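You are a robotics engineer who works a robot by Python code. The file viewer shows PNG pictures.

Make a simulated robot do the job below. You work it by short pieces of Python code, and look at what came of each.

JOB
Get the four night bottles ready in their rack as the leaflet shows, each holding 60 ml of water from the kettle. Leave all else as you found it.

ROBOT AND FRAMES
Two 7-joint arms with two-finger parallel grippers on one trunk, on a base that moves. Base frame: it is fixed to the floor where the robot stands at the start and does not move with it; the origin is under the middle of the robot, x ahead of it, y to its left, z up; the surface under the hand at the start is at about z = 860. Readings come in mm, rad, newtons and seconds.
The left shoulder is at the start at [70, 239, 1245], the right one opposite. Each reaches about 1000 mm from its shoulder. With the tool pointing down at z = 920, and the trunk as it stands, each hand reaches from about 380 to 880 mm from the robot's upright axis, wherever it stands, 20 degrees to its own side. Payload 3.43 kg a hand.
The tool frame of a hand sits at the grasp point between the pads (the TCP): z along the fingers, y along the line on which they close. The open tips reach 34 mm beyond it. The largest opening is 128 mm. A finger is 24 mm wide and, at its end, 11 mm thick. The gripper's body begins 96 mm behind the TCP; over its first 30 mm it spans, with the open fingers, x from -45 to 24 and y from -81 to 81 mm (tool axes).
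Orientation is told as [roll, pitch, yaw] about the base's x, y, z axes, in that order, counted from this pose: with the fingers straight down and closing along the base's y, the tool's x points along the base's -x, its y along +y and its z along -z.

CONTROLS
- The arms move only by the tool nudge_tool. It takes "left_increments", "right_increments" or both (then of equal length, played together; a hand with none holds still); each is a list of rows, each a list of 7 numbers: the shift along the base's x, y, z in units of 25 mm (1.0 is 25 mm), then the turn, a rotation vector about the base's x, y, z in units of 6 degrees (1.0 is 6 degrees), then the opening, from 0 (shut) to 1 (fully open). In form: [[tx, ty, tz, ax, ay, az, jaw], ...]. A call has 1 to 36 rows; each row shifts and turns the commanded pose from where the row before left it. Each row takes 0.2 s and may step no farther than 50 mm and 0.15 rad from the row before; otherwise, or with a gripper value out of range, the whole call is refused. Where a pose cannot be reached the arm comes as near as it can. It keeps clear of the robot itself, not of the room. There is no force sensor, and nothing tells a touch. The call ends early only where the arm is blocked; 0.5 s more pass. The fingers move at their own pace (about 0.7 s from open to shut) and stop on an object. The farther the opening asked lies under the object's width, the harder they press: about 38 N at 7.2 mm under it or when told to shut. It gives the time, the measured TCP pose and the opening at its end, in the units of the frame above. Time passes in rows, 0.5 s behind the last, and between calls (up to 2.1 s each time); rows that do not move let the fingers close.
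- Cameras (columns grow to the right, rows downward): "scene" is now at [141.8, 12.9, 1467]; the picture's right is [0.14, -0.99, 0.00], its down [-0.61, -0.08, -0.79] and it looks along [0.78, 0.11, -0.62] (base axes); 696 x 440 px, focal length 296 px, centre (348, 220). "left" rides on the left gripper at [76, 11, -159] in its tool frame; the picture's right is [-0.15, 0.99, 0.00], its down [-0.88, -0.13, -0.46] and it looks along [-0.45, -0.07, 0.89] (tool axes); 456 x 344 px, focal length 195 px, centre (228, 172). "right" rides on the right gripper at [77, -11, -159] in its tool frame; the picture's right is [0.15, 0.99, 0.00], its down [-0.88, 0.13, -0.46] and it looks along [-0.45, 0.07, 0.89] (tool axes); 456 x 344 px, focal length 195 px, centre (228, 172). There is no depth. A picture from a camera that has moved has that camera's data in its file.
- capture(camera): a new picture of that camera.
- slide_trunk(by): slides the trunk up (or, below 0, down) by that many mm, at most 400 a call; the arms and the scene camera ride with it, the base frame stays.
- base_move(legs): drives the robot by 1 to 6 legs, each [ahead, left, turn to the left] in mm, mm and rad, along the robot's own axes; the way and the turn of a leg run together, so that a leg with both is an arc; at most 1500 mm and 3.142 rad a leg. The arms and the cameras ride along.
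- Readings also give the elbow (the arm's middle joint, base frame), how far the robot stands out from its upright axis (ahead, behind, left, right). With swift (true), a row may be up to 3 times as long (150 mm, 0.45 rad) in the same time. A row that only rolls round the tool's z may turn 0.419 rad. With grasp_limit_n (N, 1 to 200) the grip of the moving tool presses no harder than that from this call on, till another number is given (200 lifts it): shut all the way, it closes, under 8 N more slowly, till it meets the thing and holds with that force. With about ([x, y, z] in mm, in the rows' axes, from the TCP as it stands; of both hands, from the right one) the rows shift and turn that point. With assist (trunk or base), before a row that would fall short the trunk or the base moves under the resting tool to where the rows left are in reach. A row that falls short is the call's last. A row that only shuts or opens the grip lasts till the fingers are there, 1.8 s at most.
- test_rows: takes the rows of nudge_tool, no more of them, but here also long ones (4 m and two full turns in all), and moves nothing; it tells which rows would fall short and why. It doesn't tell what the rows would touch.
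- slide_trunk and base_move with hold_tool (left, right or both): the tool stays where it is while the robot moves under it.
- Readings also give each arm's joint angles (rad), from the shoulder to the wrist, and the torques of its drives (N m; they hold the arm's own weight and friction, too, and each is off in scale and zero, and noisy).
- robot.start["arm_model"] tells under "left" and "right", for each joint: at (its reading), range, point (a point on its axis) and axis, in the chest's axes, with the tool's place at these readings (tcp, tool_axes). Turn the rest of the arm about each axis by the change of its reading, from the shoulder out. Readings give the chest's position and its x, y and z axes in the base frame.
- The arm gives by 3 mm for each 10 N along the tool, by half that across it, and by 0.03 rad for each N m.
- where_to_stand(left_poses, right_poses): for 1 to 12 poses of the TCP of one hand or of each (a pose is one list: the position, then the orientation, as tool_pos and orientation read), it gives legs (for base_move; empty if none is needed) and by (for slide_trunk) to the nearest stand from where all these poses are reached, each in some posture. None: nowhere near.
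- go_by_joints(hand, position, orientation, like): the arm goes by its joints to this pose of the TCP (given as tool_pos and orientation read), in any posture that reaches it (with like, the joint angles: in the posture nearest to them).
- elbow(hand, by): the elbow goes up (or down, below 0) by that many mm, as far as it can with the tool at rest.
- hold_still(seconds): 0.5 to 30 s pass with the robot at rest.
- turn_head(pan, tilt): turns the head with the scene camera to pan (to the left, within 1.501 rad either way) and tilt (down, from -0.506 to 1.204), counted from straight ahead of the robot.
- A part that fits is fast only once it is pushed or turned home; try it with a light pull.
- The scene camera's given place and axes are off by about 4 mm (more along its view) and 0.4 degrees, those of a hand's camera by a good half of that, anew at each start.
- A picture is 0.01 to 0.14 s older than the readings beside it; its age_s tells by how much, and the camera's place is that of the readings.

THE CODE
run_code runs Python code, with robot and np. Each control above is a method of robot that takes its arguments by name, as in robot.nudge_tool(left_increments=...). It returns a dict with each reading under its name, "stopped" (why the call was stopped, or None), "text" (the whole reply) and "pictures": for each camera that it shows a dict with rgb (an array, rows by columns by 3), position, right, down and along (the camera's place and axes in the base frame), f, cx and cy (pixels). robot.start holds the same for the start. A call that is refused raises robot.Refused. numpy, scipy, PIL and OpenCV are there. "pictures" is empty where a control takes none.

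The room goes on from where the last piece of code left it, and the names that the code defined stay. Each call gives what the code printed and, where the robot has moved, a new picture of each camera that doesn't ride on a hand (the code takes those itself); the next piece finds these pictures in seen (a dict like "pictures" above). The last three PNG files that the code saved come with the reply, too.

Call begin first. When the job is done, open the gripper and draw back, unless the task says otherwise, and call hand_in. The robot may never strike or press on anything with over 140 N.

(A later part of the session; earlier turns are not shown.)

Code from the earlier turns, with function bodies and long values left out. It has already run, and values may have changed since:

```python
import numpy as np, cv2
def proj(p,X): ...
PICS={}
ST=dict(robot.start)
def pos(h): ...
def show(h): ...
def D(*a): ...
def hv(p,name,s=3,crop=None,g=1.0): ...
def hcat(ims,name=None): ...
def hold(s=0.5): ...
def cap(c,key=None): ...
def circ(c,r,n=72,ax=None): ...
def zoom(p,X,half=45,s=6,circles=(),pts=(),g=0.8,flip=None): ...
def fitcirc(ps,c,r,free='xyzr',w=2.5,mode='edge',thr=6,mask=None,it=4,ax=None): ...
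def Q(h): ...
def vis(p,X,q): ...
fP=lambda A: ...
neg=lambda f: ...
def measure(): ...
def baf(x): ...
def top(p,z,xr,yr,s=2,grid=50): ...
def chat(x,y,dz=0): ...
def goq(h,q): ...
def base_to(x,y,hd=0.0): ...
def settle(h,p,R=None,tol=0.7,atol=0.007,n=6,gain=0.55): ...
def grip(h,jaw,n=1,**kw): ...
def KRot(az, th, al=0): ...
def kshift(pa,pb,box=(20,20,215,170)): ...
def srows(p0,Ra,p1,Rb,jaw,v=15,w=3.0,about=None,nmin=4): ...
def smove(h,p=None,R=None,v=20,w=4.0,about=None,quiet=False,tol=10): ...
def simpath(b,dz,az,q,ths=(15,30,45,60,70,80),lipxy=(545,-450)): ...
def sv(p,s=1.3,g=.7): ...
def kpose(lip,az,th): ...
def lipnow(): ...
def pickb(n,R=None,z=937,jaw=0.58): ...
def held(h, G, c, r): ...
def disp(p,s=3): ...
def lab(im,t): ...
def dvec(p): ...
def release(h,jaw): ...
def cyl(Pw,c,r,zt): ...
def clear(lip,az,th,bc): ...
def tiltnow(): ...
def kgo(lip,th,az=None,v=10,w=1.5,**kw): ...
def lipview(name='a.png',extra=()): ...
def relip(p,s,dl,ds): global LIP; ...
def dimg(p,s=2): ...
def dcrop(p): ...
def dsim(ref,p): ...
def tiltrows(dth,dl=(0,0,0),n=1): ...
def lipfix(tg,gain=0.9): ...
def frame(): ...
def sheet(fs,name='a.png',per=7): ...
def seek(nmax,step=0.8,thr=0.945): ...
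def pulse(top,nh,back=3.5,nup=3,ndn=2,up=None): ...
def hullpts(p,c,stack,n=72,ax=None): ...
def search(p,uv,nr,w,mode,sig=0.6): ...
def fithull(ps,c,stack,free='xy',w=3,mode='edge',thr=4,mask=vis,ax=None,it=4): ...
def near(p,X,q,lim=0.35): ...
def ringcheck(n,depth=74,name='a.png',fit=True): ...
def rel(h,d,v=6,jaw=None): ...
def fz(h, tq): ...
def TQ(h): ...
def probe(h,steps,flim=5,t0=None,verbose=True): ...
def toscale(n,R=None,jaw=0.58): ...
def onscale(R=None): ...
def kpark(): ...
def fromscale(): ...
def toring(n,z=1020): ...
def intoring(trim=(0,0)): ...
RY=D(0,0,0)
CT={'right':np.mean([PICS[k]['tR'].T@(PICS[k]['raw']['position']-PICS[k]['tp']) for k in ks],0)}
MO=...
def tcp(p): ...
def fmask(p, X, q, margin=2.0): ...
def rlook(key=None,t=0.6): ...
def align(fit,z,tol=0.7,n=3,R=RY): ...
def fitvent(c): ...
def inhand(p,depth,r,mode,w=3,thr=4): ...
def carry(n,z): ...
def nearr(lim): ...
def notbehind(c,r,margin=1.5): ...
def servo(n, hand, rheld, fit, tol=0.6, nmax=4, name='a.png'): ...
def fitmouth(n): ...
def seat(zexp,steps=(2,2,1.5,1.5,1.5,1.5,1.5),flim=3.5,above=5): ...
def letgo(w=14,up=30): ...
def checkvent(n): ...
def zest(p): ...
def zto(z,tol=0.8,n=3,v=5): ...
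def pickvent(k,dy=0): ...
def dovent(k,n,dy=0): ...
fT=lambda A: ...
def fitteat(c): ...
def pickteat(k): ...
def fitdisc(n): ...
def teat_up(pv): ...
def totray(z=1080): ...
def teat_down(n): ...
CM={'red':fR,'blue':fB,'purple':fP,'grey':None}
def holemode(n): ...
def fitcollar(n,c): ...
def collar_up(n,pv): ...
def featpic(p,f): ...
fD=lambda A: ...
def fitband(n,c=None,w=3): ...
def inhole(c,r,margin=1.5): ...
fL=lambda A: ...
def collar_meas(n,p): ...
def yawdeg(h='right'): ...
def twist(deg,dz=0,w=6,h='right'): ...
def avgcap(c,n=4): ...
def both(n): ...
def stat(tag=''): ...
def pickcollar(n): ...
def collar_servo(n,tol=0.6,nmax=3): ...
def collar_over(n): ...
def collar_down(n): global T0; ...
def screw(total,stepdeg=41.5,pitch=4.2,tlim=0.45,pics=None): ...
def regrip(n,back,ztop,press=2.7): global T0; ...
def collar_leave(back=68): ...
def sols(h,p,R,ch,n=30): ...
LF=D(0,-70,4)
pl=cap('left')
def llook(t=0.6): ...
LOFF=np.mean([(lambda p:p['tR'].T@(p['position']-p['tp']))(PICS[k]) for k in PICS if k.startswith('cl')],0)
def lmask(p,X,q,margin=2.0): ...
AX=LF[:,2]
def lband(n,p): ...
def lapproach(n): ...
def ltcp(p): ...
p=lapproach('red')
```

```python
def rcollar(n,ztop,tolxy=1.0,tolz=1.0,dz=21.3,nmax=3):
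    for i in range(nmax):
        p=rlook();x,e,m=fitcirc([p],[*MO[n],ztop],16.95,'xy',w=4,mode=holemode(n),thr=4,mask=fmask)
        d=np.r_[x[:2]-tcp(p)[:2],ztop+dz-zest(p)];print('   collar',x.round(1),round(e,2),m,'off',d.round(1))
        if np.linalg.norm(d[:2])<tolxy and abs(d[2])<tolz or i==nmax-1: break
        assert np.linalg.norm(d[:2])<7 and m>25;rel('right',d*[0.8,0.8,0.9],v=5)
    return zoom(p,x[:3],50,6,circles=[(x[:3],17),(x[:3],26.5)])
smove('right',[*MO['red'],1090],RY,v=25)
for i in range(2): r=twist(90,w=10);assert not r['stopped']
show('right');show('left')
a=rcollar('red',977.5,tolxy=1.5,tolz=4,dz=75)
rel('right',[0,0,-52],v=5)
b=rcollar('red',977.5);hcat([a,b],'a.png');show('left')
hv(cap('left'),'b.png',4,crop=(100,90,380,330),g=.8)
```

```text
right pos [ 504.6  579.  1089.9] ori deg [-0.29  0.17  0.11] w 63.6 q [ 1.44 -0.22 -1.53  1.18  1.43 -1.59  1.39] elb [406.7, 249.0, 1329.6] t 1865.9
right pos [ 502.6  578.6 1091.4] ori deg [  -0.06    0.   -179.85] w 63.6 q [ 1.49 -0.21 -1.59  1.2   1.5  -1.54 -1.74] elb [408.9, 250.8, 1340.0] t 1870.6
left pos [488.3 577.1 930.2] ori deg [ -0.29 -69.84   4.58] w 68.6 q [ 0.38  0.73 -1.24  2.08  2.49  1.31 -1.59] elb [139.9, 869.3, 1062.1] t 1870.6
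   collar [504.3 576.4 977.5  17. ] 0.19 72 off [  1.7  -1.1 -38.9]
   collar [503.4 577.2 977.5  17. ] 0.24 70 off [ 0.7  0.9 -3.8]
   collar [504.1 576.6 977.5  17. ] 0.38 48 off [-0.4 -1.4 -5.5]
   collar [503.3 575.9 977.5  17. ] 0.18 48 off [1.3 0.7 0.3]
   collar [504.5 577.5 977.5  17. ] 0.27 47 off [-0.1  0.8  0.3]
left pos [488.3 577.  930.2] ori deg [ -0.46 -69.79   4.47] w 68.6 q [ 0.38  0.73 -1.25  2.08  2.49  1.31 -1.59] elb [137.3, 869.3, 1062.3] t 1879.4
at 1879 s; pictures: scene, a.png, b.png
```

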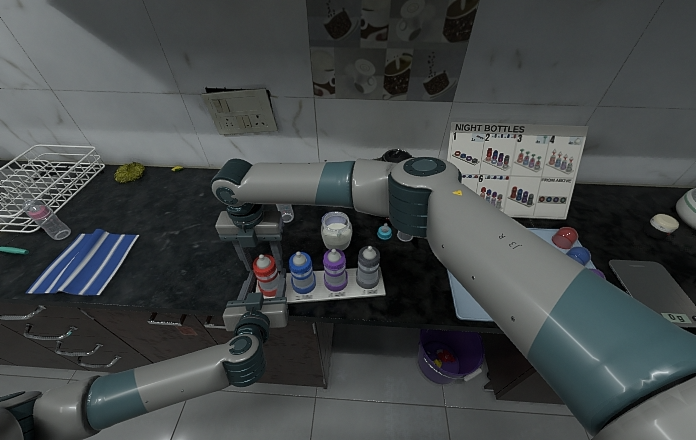

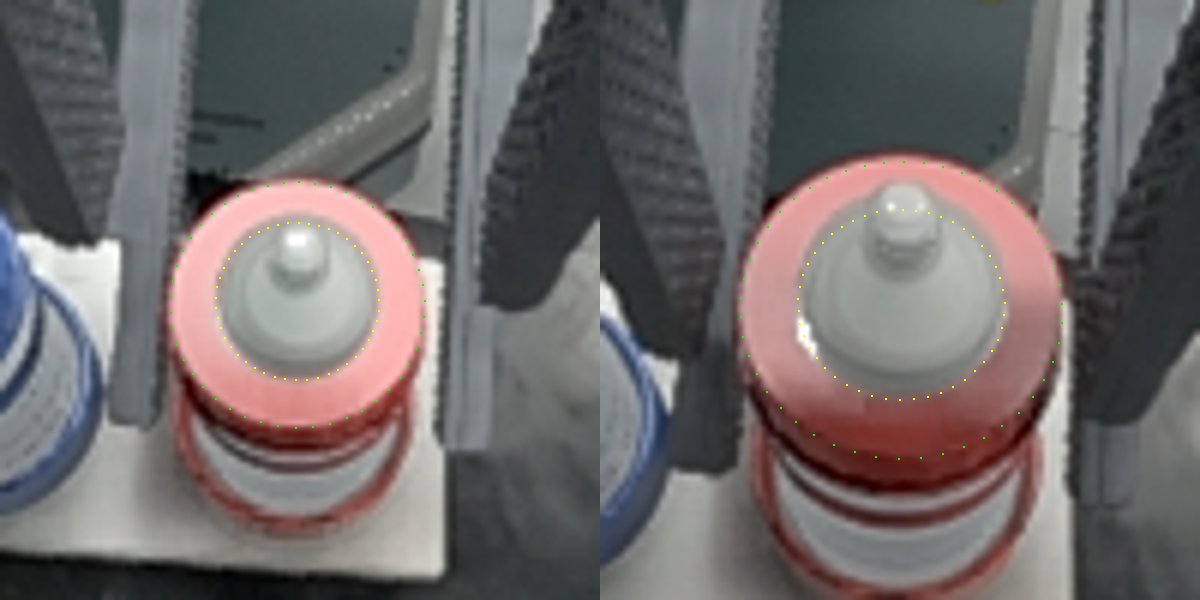

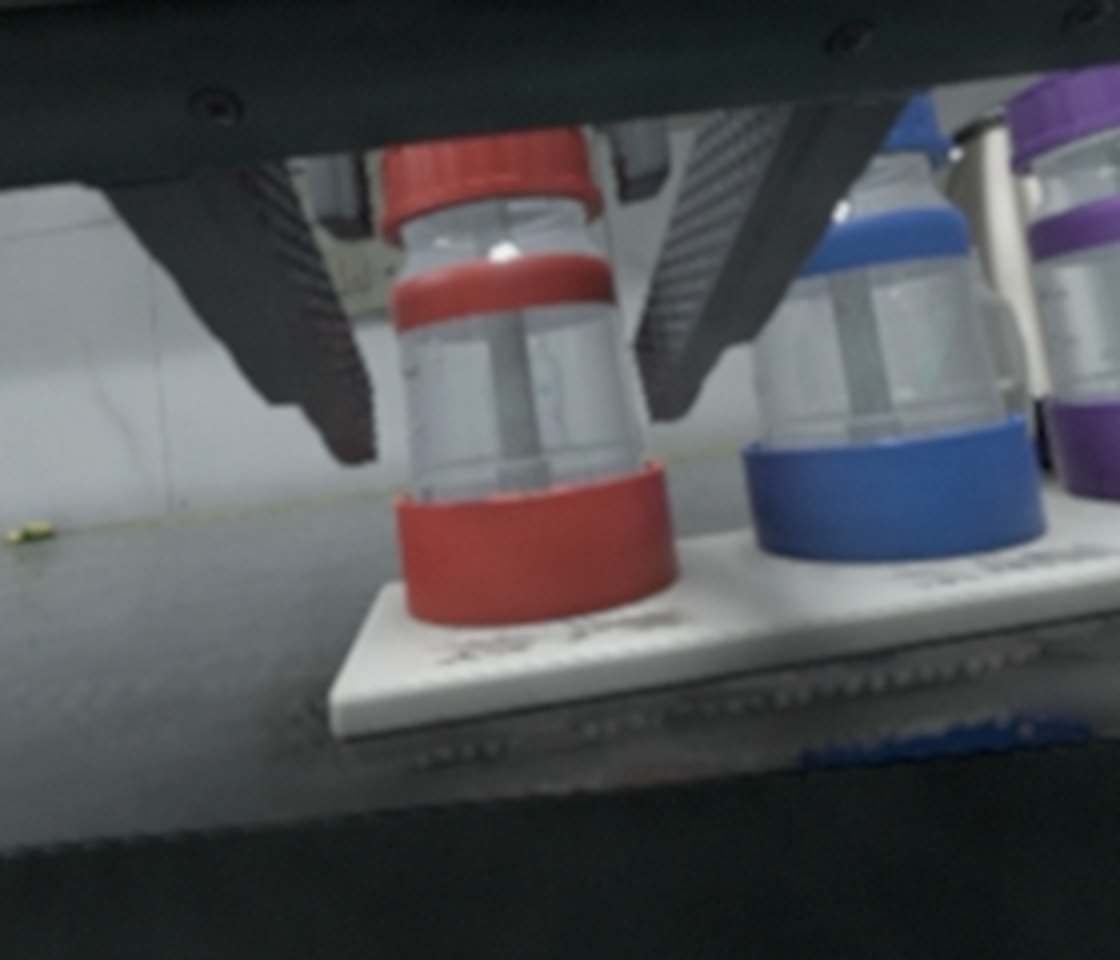

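```python
TL0=TQ('left');grip('left',60/128);grip('left',0,1,grasp_limit_n=25);hold(.5);print('FL',fz('left',TQ('left')-TL0).round(1))
T0=TQ('right');grip('right',58/128);grip('right',0,1,grasp_limit_n=38);rel('right',[0,0,-1.5]);hold(.5);stat('gripped')
def gap(n,p):
    # height of the collar's lower edge above the band's lower edge, seen from the left hand
    def edge(z0,r,sign):
        X=circ([*MO[n],z0],r,72);d=(X-[*MO[n],z0])[:,:2]/r;o=p['position'][:2]-MO[n];o=o/np.linalg.norm(o);X=X[d@o>0.8]
        uv=proj(p,X);dn=proj(p,X-[0,0,1])-uv;L=np.linalg.norm(dn,axis=1);nr=dn/L[:,None]
        q,g=search(p,uv,nr,4.5,CM[n] or fD);ok=g>3;return z0-np.median((np.sum((q-uv)*nr,1)/L)[ok])
    a=edge(960,27,1);b=edge(935,27.4,1);return round(a-b,1)
print('gap',gap('red',avgcap('left',3)))
def tighten(n,maxdeg,step=6,tlim=0.6,pitch=4.2,log=6):
    tot=0;ts=[]
    while tot<maxdeg and Q('right')[6]<2.85:
        r=twist(-step,dz=-pitch*step/360);tot+=step;t7=TQ('right')[6];ts.append(round(float(t7),2))
        if r['stopped'] or abs(t7)>tlim: break
    print('turned',tot,ts);stat();print('   FL',fz('left',TQ('left')-TL0).round(1),'gap',gap(n,avgcap('left',3)));return abs(t7)>tlim
done=tighten('red',60)
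hv(cap('left'),'b.png',4,crop=(150,100,330,270),g=.8)
```

```text
left width 59.7
left width 54.5
FL [0.5 0.2 0.4]
right width 58.0
right width 52.2
gripped yaw -180 q7 -1.78 [504.9 577.  999. ] F [0.1 3.  1.9] t7 0.17 w 52.2
gap 25.2
turned 60 [0.19, 0.16, 0.11, 0.18, 0.19, 0.13, 0.2, 0.28, 0.24, 0.19]
 yaw 120 q7 -0.74 [504.9 577.1 997.6] F [0.5 2.7 4.6] t7 0.19 w 52.2
   FL [-0.2 -3.  -0.1] gap 24.6
at 1891 s; pictures: scene, b.png
```

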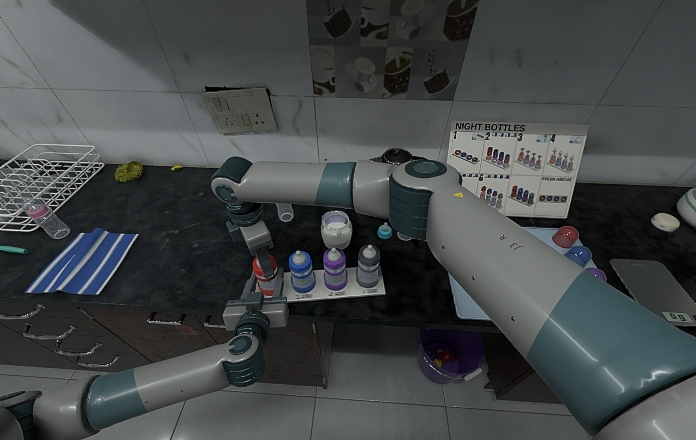

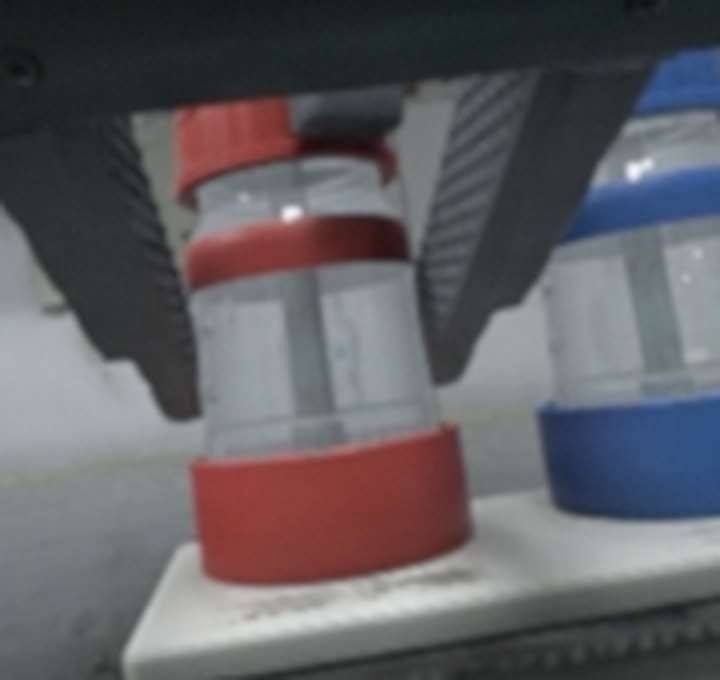

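```python
for i in range(4):
    done=tighten('red',54)
    if done or Q('right')[6]>2.8: break
print(done);hv(cap('left'),'b.png',4,crop=(150,100,330,270),g=.8)
```

```text
turned 54 [0.19, 0.15, 0.22, 0.19, 0.15, 0.27, 0.19, 0.12, 0.24]
 yaw 66 q7 0.20 [505.7 577.6 998.4] F [2.1 3.8 4.5] t7 0.24 w 52.2
   FL [ 0.8 -3.9 -0.7] gap 23.7
turned 54 [0.18, 0.22, 0.18, 0.18, 0.17, 0.19, 0.14, 0.23, 0.11]
 yaw 12 q7 1.12 [505.2 576.9 997.9] F [1.9 1.7 5. ] t7 0.11 w 52.2
   FL [-0.3 -3.8 -0.2] gap 23.4
turned 36 [0.27, 0.16, 0.36, 0.52, 0.55, 0.7]
 yaw -23 q7 1.72 [505.5 576.5 997.2] F [2.8 0.9 5.2] t7 0.70 w 52.2
   FL [ 0.1 -3.2 -1.1] gap 23.0
True
at 1909 s; pictures: scene, b.png
```

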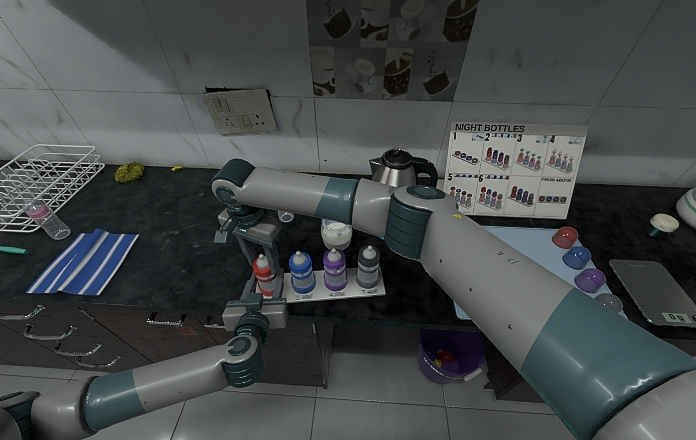

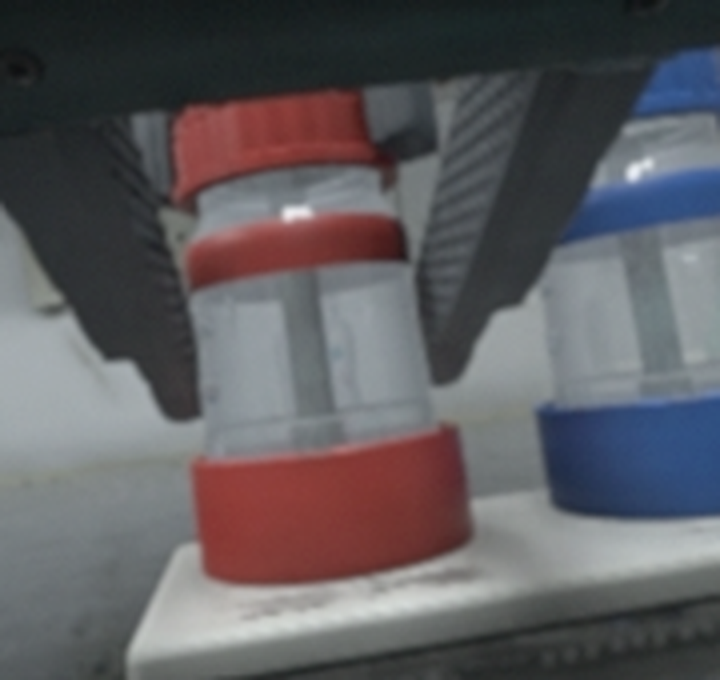

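```python
a=avgcap('left',3)
done=tighten('red',30,step=3,tlim=1.15)
b=avgcap('left',3);hcat([zoom(a,[*MO['red'],930],45,8),zoom(b,[*MO['red'],930],45,8)],'b.png');show('left')
```

```text
turned 24 [0.78, 0.31, 0.25, 0.73, 0.53, 0.67, 0.87, 1.27]
 yaw -46 q7 2.11 [505.7 576.7 997. ] F [2.5 0.9 5.6] t7 1.27 w 52.2
   FL [ 0.  -5.7 -4.8] gap 23.2
left pos [487.6 577.2 929.1] ori deg [ -0.4  -69.9    2.64] w 54.5 q [ 0.38  0.75 -1.25  2.08  2.49  1.27 -1.58] elb [136.6, 875.7, 1069.2] t 1914.1
at 1914 s; pictures: scene, b.png
```

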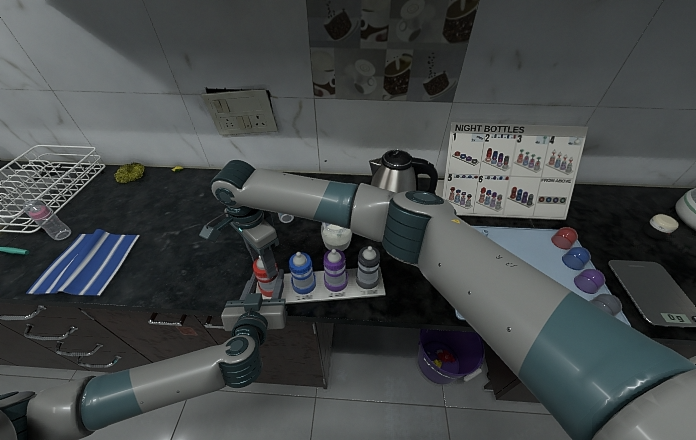

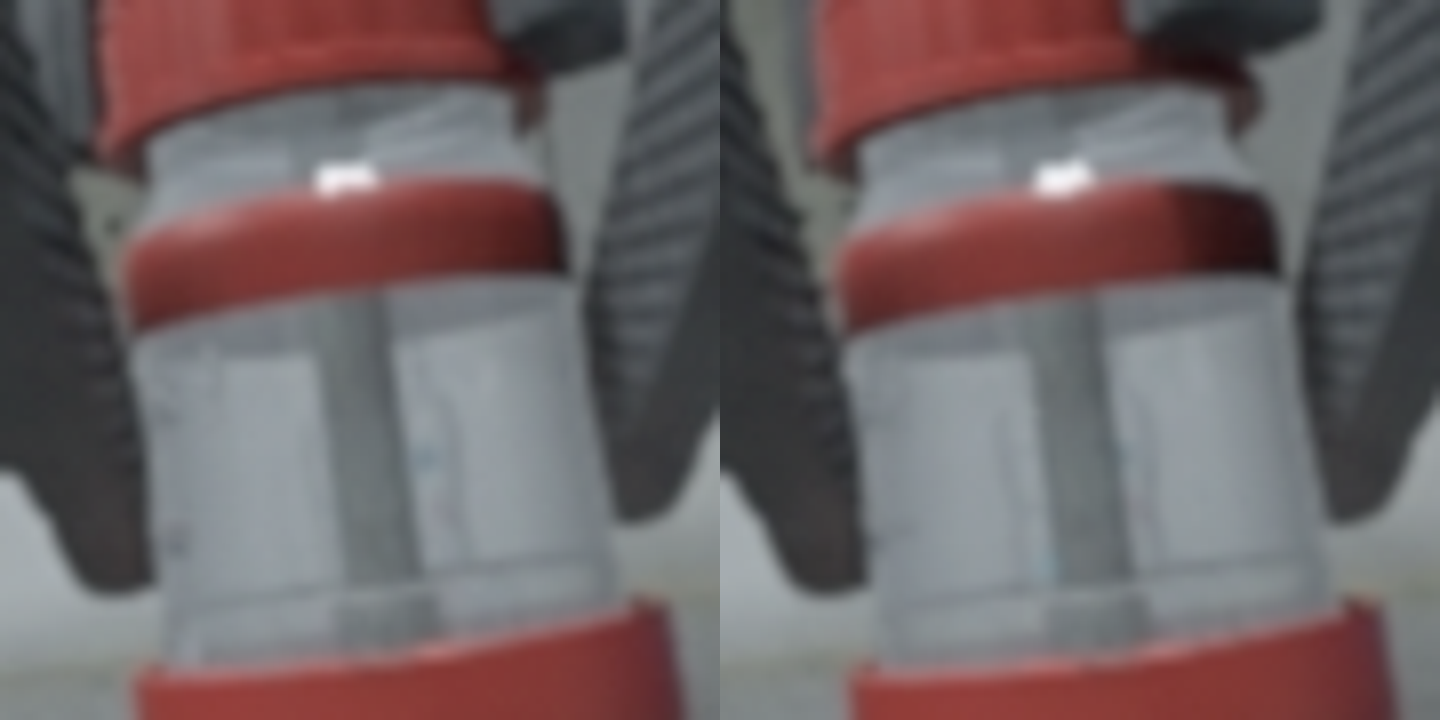

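```python
def both_release():
    twist(2.5,dz=1.2);grip('right',56/128);grip('right',64/128)
    grip('left',58/128);grip('left',68.5/128)
    rel('right',[0,0,55],v=8)
def lmove(n):
    smove('left',pos('left')-AX*62,LF,v=8,quiet=True)
    smove('left',np.array([*MO[n],922.5])-AX*80,LF,v=15,quiet=True)
def rmove(n,ztop):
    smove('right',[*MO[n],1056],D(0,0,yawdeg()),v=15,quiet=True)
    back=np.degrees(Q('right')[6]+2.55);k=int(np.ceil(back/90))
    for i in range(k): r=twist(back/k,w=10);assert not r['stopped']
    a=rcollar(n,ztop,tolxy=1.5,tolz=6,dz=75,nmax=2)
    rel('right',[0,0,ztop+22-zest(rlook())],v=5)
    b=rcollar(n,ztop);hcat([a,b],'a.png');show('right')
both_release();hold(.5);print('gap red',gap('red',avgcap('left',3)))
lmove('blue');p=lapproach('blue');print('gap',gap('blue',avgcap('left',3)))
rmove('blue',978.7);hv(cap('left'),'b.png',4,crop=(100,90,380,330),g=.8)
```

```text
right width 56.1
right width 63.7
left width 58.4
left width 68.3
gap red 22.6
band [512.8 488.  941.6   0. ] 0.14 43 tcp [439.6 483.8 950.2]
  collar [512.8 488.6 968.5   0. ] 0.03 8 ring [512.8 489.2 884.4   0. ] 0.22 69 grip pt [511.5 487.  922.6]
  collar [512.8 488.  970.6   0. ] 0.0 3 ring [512.8 489.6 884.3   0. ] 0.36 70 grip pt [512.8 489.5 922.2]
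gap 25.8
   collar [511.5 489.3 978.7  17. ] 0.25 72 off [ 0.9 -0.8 -2.5]
   collar [510.9 487.3 978.7  17. ] 0.32 52 off [ 0.5 -2.3 -1.5]
   collar [511.3 487.2 978.7  17. ] 0.37 56 off [1.2 0.  0.6]
   collar [510.2 485.6 978.7  17. ] 0.13 40 off [-1.8 -2.3 -0.3]
right pos [513.  488.3 999.6] ori deg [  -0.29   -0.29 -136.13] w 63.7 q [ 1.39 -0.02 -1.69  1.36  1.42 -1.42 -2.52] elb [416.7, 162.1, 1291.8] t 1947.6
at 1948 s; pictures: scene, a.png, b.png
```

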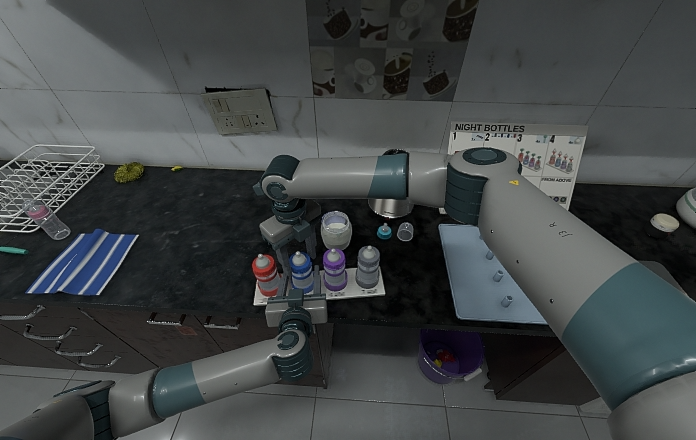

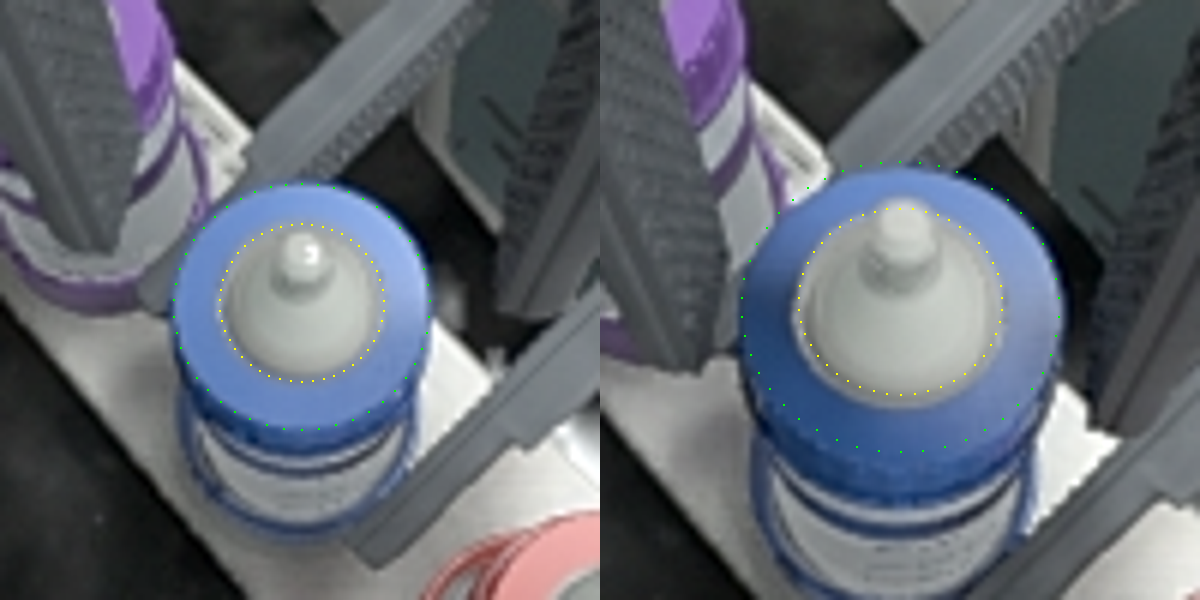

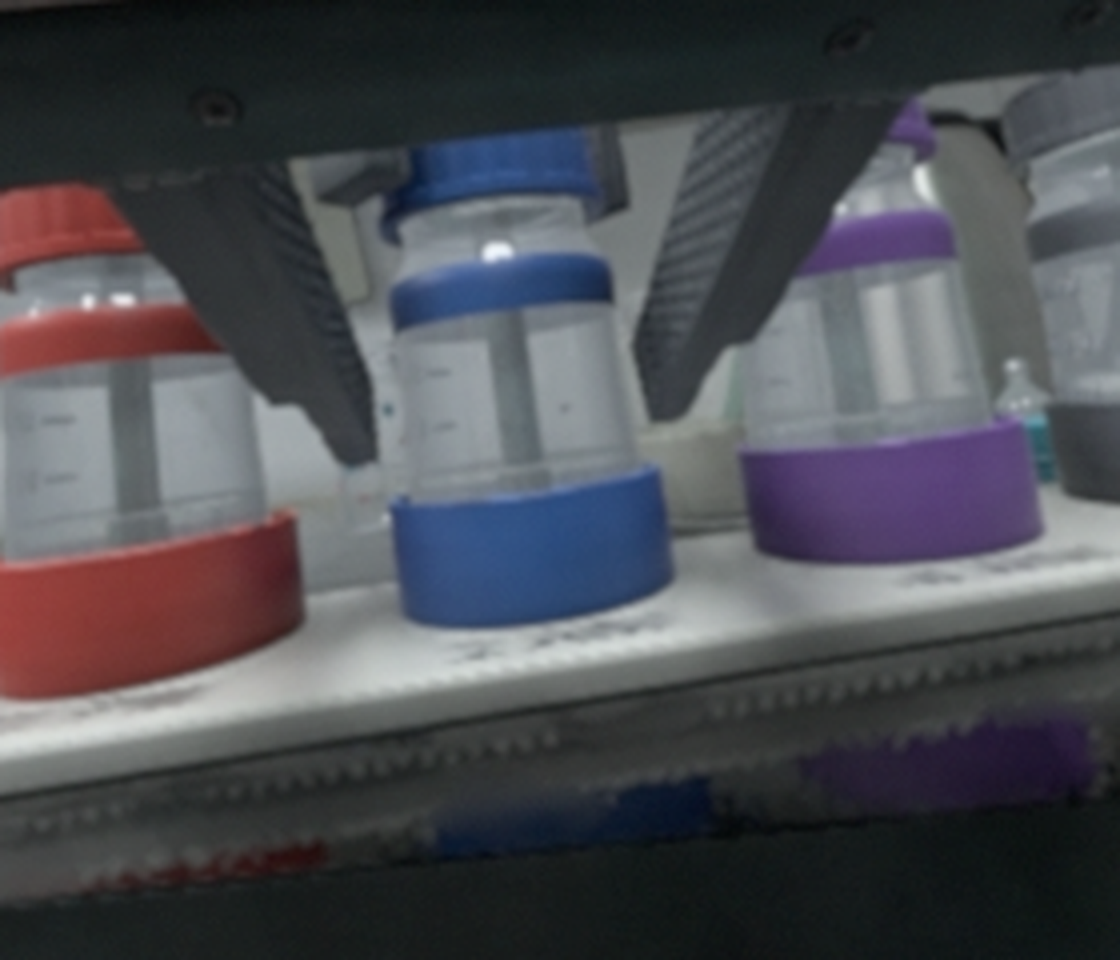

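```python
def fitcol(n,ztop,p):
    # outline of the far half of the top face, and near half of the hole
    x1,e1,m1=fitcirc([p],[*MO[n],ztop],26.4,'xy',w=4,mode=CM[n] or 'edge',thr=4,mask=lambda p,X,q:fmask(p,X,q)&~nearr(0.15)(p,X,q))
    x2,e2,m2=fitcirc([p],[*x1[:2],ztop],16.95,'xy',w=2.5,mode=holemode(n),thr=3,mask=nearr(-0.4))
    print('      outer',x1[:2].round(1),round(e1,2),m1,'hole',x2[:2].round(1),round(e2,2),m2)
    return (x1+x2)/2,max(e1,e2),min(m1,m2)
def rcollar(n,ztop,tolxy=1.0,tolz=1.0,dz=21.3,nmax=3):
    for i in range(nmax):
        p=rlook();x,e,m=fitcol(n,ztop,p)
        d=np.r_[x[:2]-tcp(p)[:2],ztop+dz-zest(p)];print('   collar off',d.round(1))
        if np.linalg.norm(d[:2])<tolxy and abs(d[2])<tolz or i==nmax-1: break
        assert np.linalg.norm(d[:2])<7 and m>12;rel('right',d*[0.7,0.7,0.9],v=5)
    return zoom(p,x[:3],50,6,circles=[(x[:3],17),(x[:3],26.5)])
hcat([rcollar('blue',978.7)],'a.png')
def lhold():
    global TL0
    TL0=TQ('left');grip('left',60/128);grip('left',0,1,grasp_limit_n=30);hold(.5);print('FL',fz('left',TQ('left')-TL0).round(1));assert 52<ST['left_grip_width']<56
def rhold():
    global T0
    T0=TQ('right');grip('right',58/128);grip('right',0,1,grasp_limit_n=38);rel('right',[0,0,-1.5]);hold(.5);stat('gripped');assert 50.5<ST['right_grip_width']<55.5
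def runon(n):
    for i in range(7):
        done=tighten(n,54,tlim=0.5)
        if done or Q('right')[6]>2.8: break
    return done
lhold();rhold();done=runon('blue');print(done)
```

```text
outer [510.3 487. ] 0.13 39 hole [512.  487.5] 0.27 45
   collar off [-0.9 -0.7 -0.3]
      outer [510.2 487. ] 0.12 39 hole [512.  487.5] 0.22 45
   collar off [-0.9 -0.6 -0.4]
      outer [511.1 487.7] 0.11 39 hole [512.4 488.1] 0.14 45
   collar off [0.3 1.1 0.9]
left width 62.1
left width 53.6
FL [-0.   0.1  0.3]
right width 58.0
right width 52.2
gripped yaw -136 q7 -2.50 [512.6 488.5 999.4] F [-1.3 -0.3  3.1] t7 0.23 w 52.2
turned 54 [0.28, 0.22, 0.16, 0.17, 0.16, 0.23, 0.17, 0.2, 0.29]
 yaw 170 q7 -1.58 [510.7 488.9 998.8] F [-1.7  3.5  5.7] t7 0.29 w 52.2
   FL [ 1.  -3.2  0. ] gap 25.5
turned 54 [0.28, 0.11, 0.3, 0.18, 0.16, 0.2, 0.29, 0.21, 0.1]
 yaw 116 q7 -0.65 [511.7 490.4 998.5] F [1.4 4.4 3.5] t7 0.10 w 52.2
   FL [ 0.4 -4.1  0.2] gap 24.9
turned 54 [0.24, 0.18, 0.29, 0.2, 0.25, 0.2, 0.12, 0.15, 0.16]
 yaw 63 q7 0.27 [512.3 490.3 997.8] F [4.3 4.2 4.5] t7 0.16 w 52.2
   FL [-0.2 -4.   0.4] gap 24.4
turned 54 [0.13, 0.02, 0.15, 0.26, 0.16, 0.21, 0.23, 0.14, 0.28]
 yaw 9 q7 1.18 [514.1 489.2 998.3] F [7.7 3.5 5.8] t7 0.28 w 52.2
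   FL [-1.1 -3.2  0.9] gap 23.9
turned 12 [0.47, 0.57]
 yaw -3 q7 1.38 [514.  488.7 998.2] F [6.1 0.6 8.7] t7 0.57 w 52.2
   FL [-1.4 -2.9  0.1] gap 23.5
True
at 1983 s; pictures: scene, a.png
```

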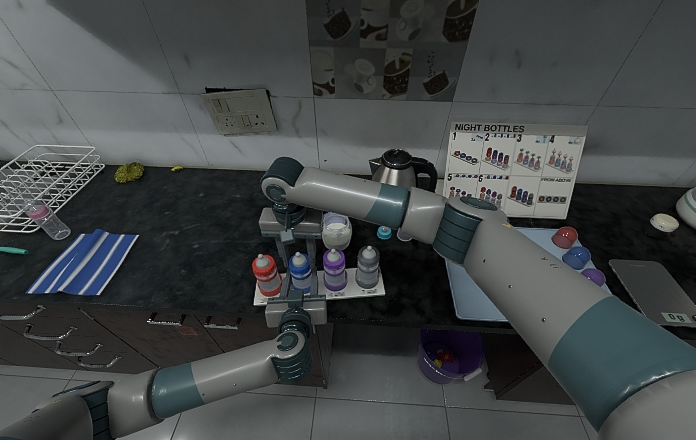

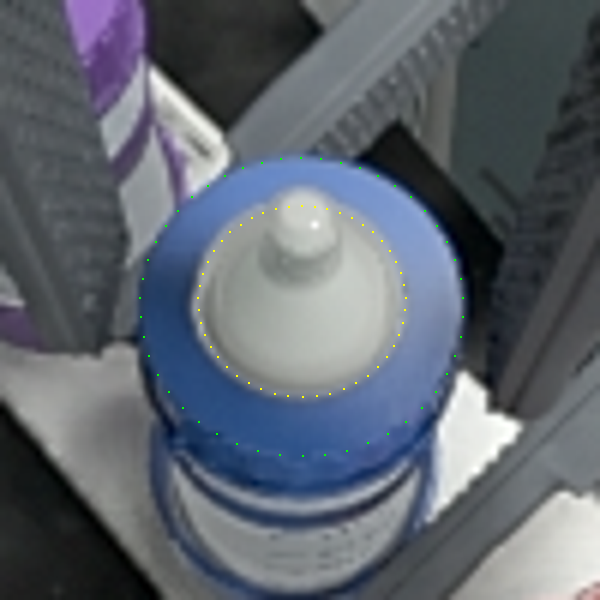

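```python
a=avgcap('left',3)
done=tighten('blue',54,step=3,tlim=1.15)
b=avgcap('left',3);hcat([zoom(a,[*MO['blue'],930],45,8),zoom(b,[*MO['blue'],930],45,8)],'b.png');show('left')
```

```text
turned 18 [0.69, 0.65, 0.66, 0.81, 0.84, 1.34]
 yaw -20 q7 1.66 [512.7 488.1 997.6] F [5.5 0.6 7.9] t7 1.34 w 52.2
   FL [-0.3 -5.  -0.7] gap 23.7
left pos [495.4 487.4 930.5] ori deg [  0.17 -69.84   2.01] w 53.7 q [ 0.41  0.54 -1.28  2.01  2.48  1.37 -1.69] elb [164.8, 799.5, 1026.0] t 1986.5
at 1987 s; pictures: scene, b.png
```

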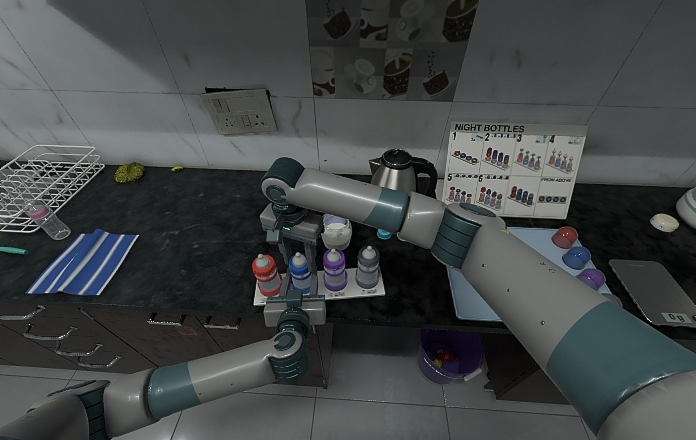

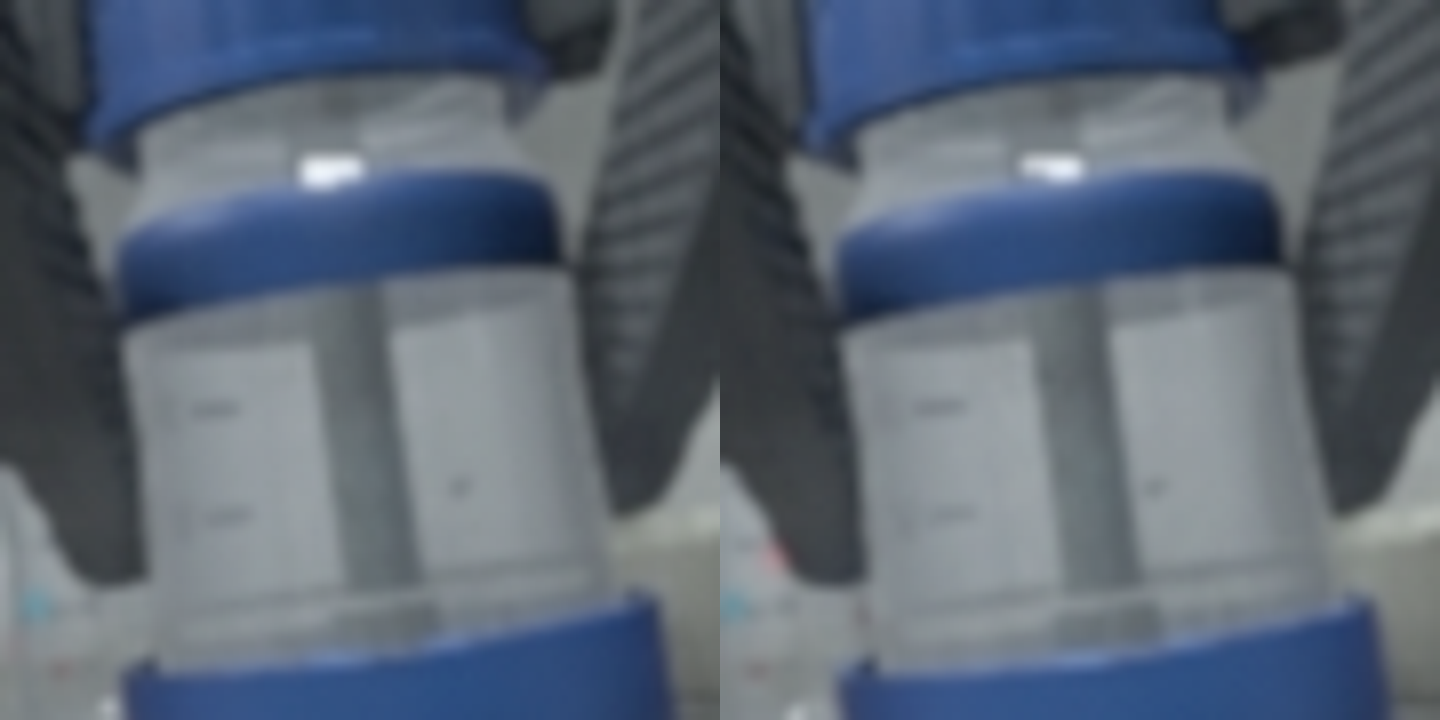

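```python
both_release();hold(.5);print('gap blue',gap('blue',avgcap('left',3)))
lmove('purple');p=lapproach('purple');print('gap',gap('purple',avgcap('left',3)))
rmove('purple',981.5);hv(cap('left'),'b.png',4,crop=(100,90,380,330),g=.8)
```

```text
right width 69.9
right width 63.7
left width 57.9
left width 68.7
gap blue 23.0
band [520.2 401.3 941.1   0. ] 0.12 33 tcp [444.1 398.5 947.8]
  collar [520.2 404.2 969.8   0. ] 0.04 10 ring [520.2 402.3 884.5   0. ] 0.24 69 grip pt [517.  401.4 922.7]
gap 28.0
      outer [518.5 402. ] 0.14 40 hole [519.9 402.5] 0.13 46
   collar off [ 1.2  0.1 -1.2]
      outer [519.9 401.6] 0.14 40 hole [521.3 402.3] 0.18 46
   collar off [0.8 0.8 0.8]
      outer [519.3 402.1] 0.18 40 hole [520.8 402.6] 0.24 46
   collar off [ 0.8  0.7 -0.9]
      outer [519.8 402.5] 0.12 40 hole [521.1 403. ] 0.19 46
   collar off [ 1.1 -0.7 -0.6]
right pos [ 519.6  404.6 1003.5] ori deg [  -0.06   -0.4  -137.85] w 63.7 q [ 1.38  0.17 -1.66  1.53  1.38 -1.45 -2.51] elb [421.1, 83.9, 1289.9] t 2020.3
at 2020 s; pictures: scene, a.png, b.png
```

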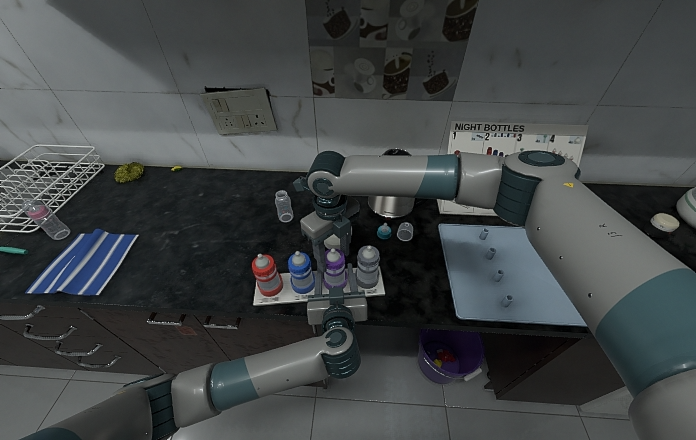

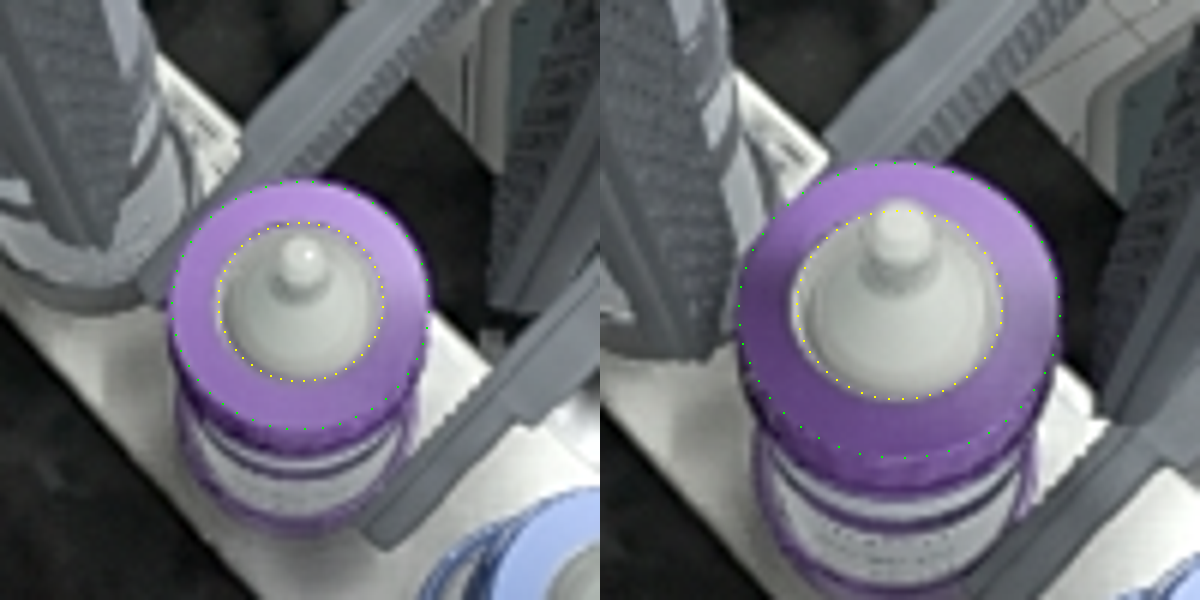

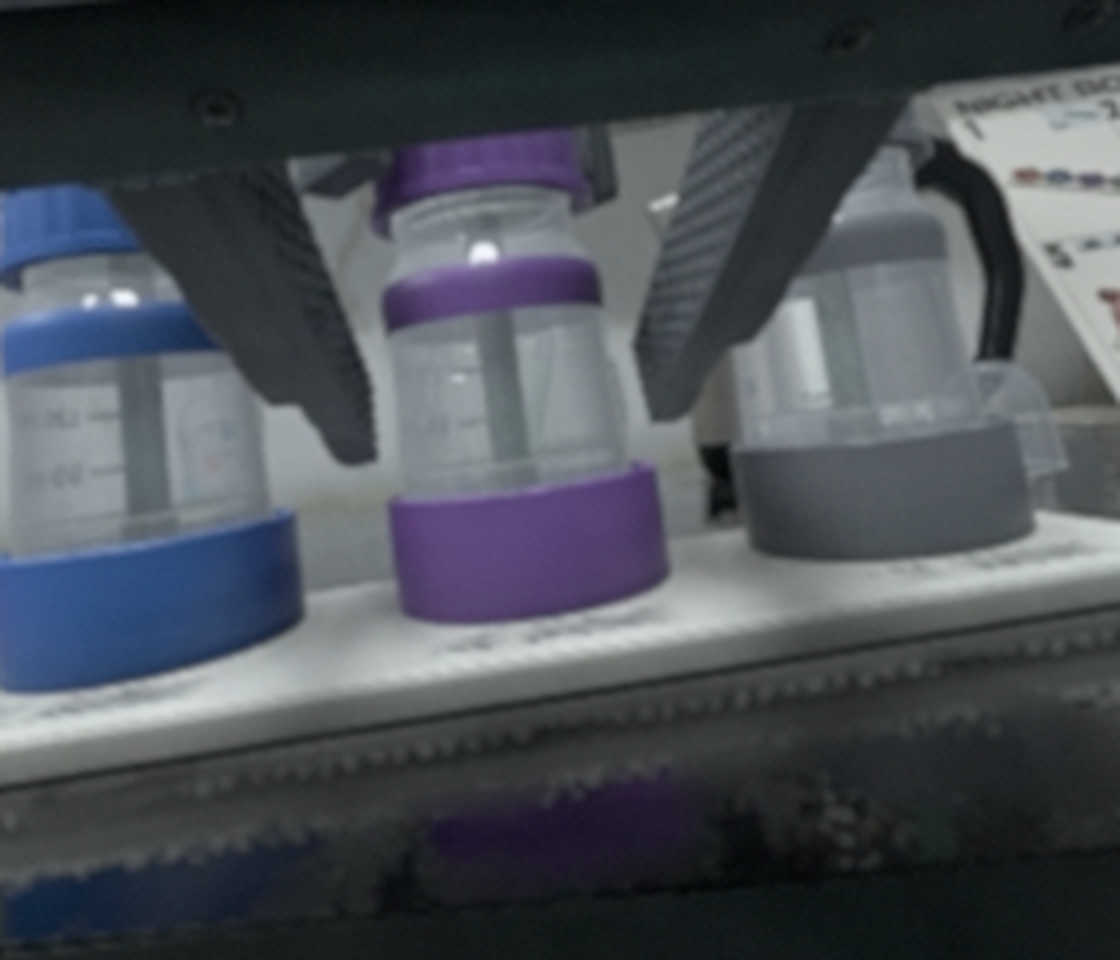

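```python
def both_release():
    twist(2.5,dz=1.2);grip('right',58/128);grip('right',64/128)
    grip('left',60/128);grip('left',68.5/128)
    rel('right',[0,0,55],v=8)
def rregrip(n,ztop):
    rel('right',[0,0,1.5]);grip('right',58/128);grip('right',64/128)
    back=np.degrees(Q('right')[6]+2.55);k=int(np.ceil(back/90))
    for i in range(k): r=twist(back/k,w=10);assert not r['stopped']
    hcat([rcollar(n,ztop,nmax=2)],'a.png');rhold()
rel('left',[0,1.3,0]);lhold();rhold();done=runon('purple');print(done)
if not done:
    rregrip('purple',978);done=runon('purple');print(done)
```

```text
left width 60.6
left width 54.1
FL [-0.1 -0.7  0.3]
right width 57.6
right width 52.6
gripped yaw -138 q7 -2.51 [ 518.5  401.5 1003.1] F [-0.8 -3.7  2.8] t7 0.03 w 52.6
turned 54 [0.23, 0.11, 0.16, 0.14, 0.16, 0.16, 0.17, 0.17, 0.17]
 yaw 168 q7 -1.59 [ 520.3  402.1 1003.1] F [0.8 1.2 4.6] t7 0.17 w 52.6
   FL [-1.9 -1.  -0.2] gap 27.7
turned 54 [0.11, 0.2, 0.22, 0.18, 0.24, 0.19, 0.2, 0.24, 0.2]
 yaw 114 q7 -0.65 [ 519.7  405.3 1001.7] F [3.2 2.7 3.9] t7 0.20 w 52.6
   FL [-2.1 -2.7 -0.7] gap 27.1
turned 54 [0.35, 0.21, 0.23, 0.09, 0.2, 0.13, 0.21, 0.19, 0.21]
 yaw 60 q7 0.26 [ 522.3  403.3 1000.7] F [5.6 2.5 4.7] t7 0.21 w 52.6
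   FL [-3.1 -3.4 -1. ] gap 26.4
turned 54 [0.18, 0.05, 0.14, 0.18, 0.32, 0.07, 0.21, 0.2, 0.22]
 yaw 6 q7 1.16 [ 521.1  402.9 1000.1] F [ 6.9 -0.1  7.2] t7 0.22 w 52.6
   FL [-4.4 -1.6 -0.9] gap 25.9
turned 54 [0.27, 0.26, 0.17, 0.14, 0.19, 0.31, 0.28, 0.21, 0.13]
 yaw -48 q7 2.07 [ 521.7  400.9 1000.1] F [ 7.6 -3.1  7. ] t7 0.13 w 52.6
   FL [-4.8 -0.1  0.1] gap 25.8
turned 48 [0.2, 0.16, 0.2, 0.07, 0.31, 0.08, 0.15, 0.19]
 yaw -96 q7 2.86 [521.8 399.6 999. ] F [ 3.9 -5.4  7.6] t7 0.19 w 52.6
   FL [-3.5  0.5 -0.3] gap 24.3
False
right width 58.8
right width 63.7
      outer [520.5 402.6] 0.12 39 hole [521.8 402.5] 0.25 45
   collar off [-0.1  0.6  2.1]
      outer [520.3 402.5] 0.12 39 hole [521.7 402.5] 0.25 45
   collar off [ 0.6  0.1 -0.1]
right width 58.1
right width 52.5
gripped yaw -146 q7 -2.38 [521.  402.4 998.3] F [ 1.6 -0.8  4.8] t7 0.13 w 52.5
turned 54 [0.3, 0.22, 0.17, 0.18, 0.23, 0.19, 0.17, 0.14, 0.23]
 yaw 161 q7 -1.45 [520.6 403.2 998.4] F [1.2 0.1 4.2] t7 0.23 w 52.5
   FL [-2.5 -0.  -0. ] gap 24.2
turned 54 [0.2, 0.22, 0.34, 0.15, 0.17, 0.27, 0.22, 0.17, 0.29]
 yaw 107 q7 -0.52 [521.4 404.2 997.8] F [2.3 1.9 4.2] t7 0.29 w 52.5
   FL [-2.1 -0.7 -0.7] gap 23.3
turned 42 [0.21, 0.2, 0.17, 0.37, 0.36, 0.48, 0.56]
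 yaw 65 q7 0.20 [521.1 404.3 997.8] F [7.2 0.7 5.6] t7 0.56 w 52.5
   FL [-3.5 -0.7 -0.4] gap 22.9
True
at 2096 s; pictures: scene, a.png
```

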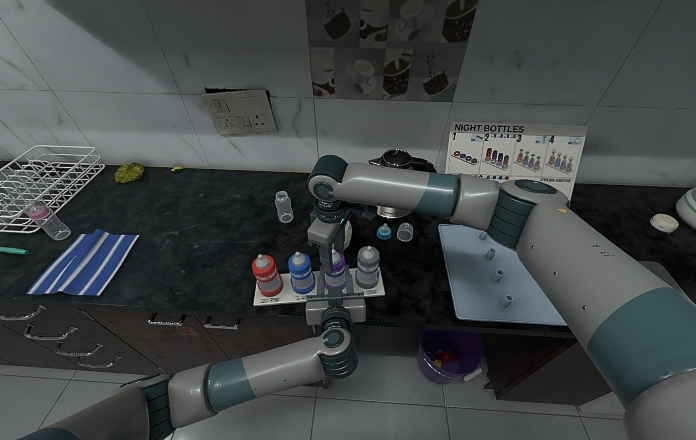

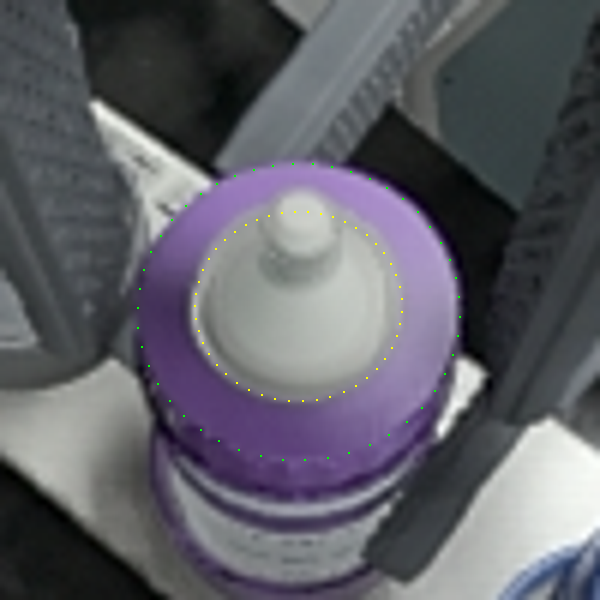

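```python
done=tighten('purple',54,step=3,tlim=1.1);show('left');assert done
both_release();hold(.5);print('gap purple',gap('purple',avgcap('left',3)))
lmove('grey');pl=llook();x,e,m=lband('grey',pl);print(x,e,m);show('left')
hcat([zoom(pl,[*MO['grey'],930],65,7,circles=[([*x[:2],935],27.4),([*x[:2],946],27.4),([*MO['grey'],896.5],32.3),([*MO['grey'],871.5],32.3)])],'b.png')
```

```text
turned 21 [0.65, 0.63, 0.83, 1.08, 0.91, 0.97, 1.33]
 yaw 46 q7 0.52 [521.7 402.8 996.3] F [3.7 0.3 4.5] t7 1.33 w 52.2
   FL [-1.3 -4.8 -1.1] gap 23.2
left pos [501.2 400.8 929.3] ori deg [ -0.23 -69.73   2.18] w 53.9 q [ 0.43  0.34 -1.3   1.9   2.45  1.43 -1.74] elb [186.0, 719.3, 1003.6] t 2100.9
right width 58.0
right width 63.7
left width 59.8
left width 68.7
gap purple 23.2
[528.2  313.81 939.88   0.  ] 0.22 66
left pos [454.5 306.4 948.2] ori deg [  0.97 -70.24   3.15] w 68.7 q [ 0.39  0.11 -1.35  1.84  2.33  1.59 -1.81] elb [171.1, 620.9, 983.5] t 2111.9
at 2112 s; pictures: scene, b.png
```

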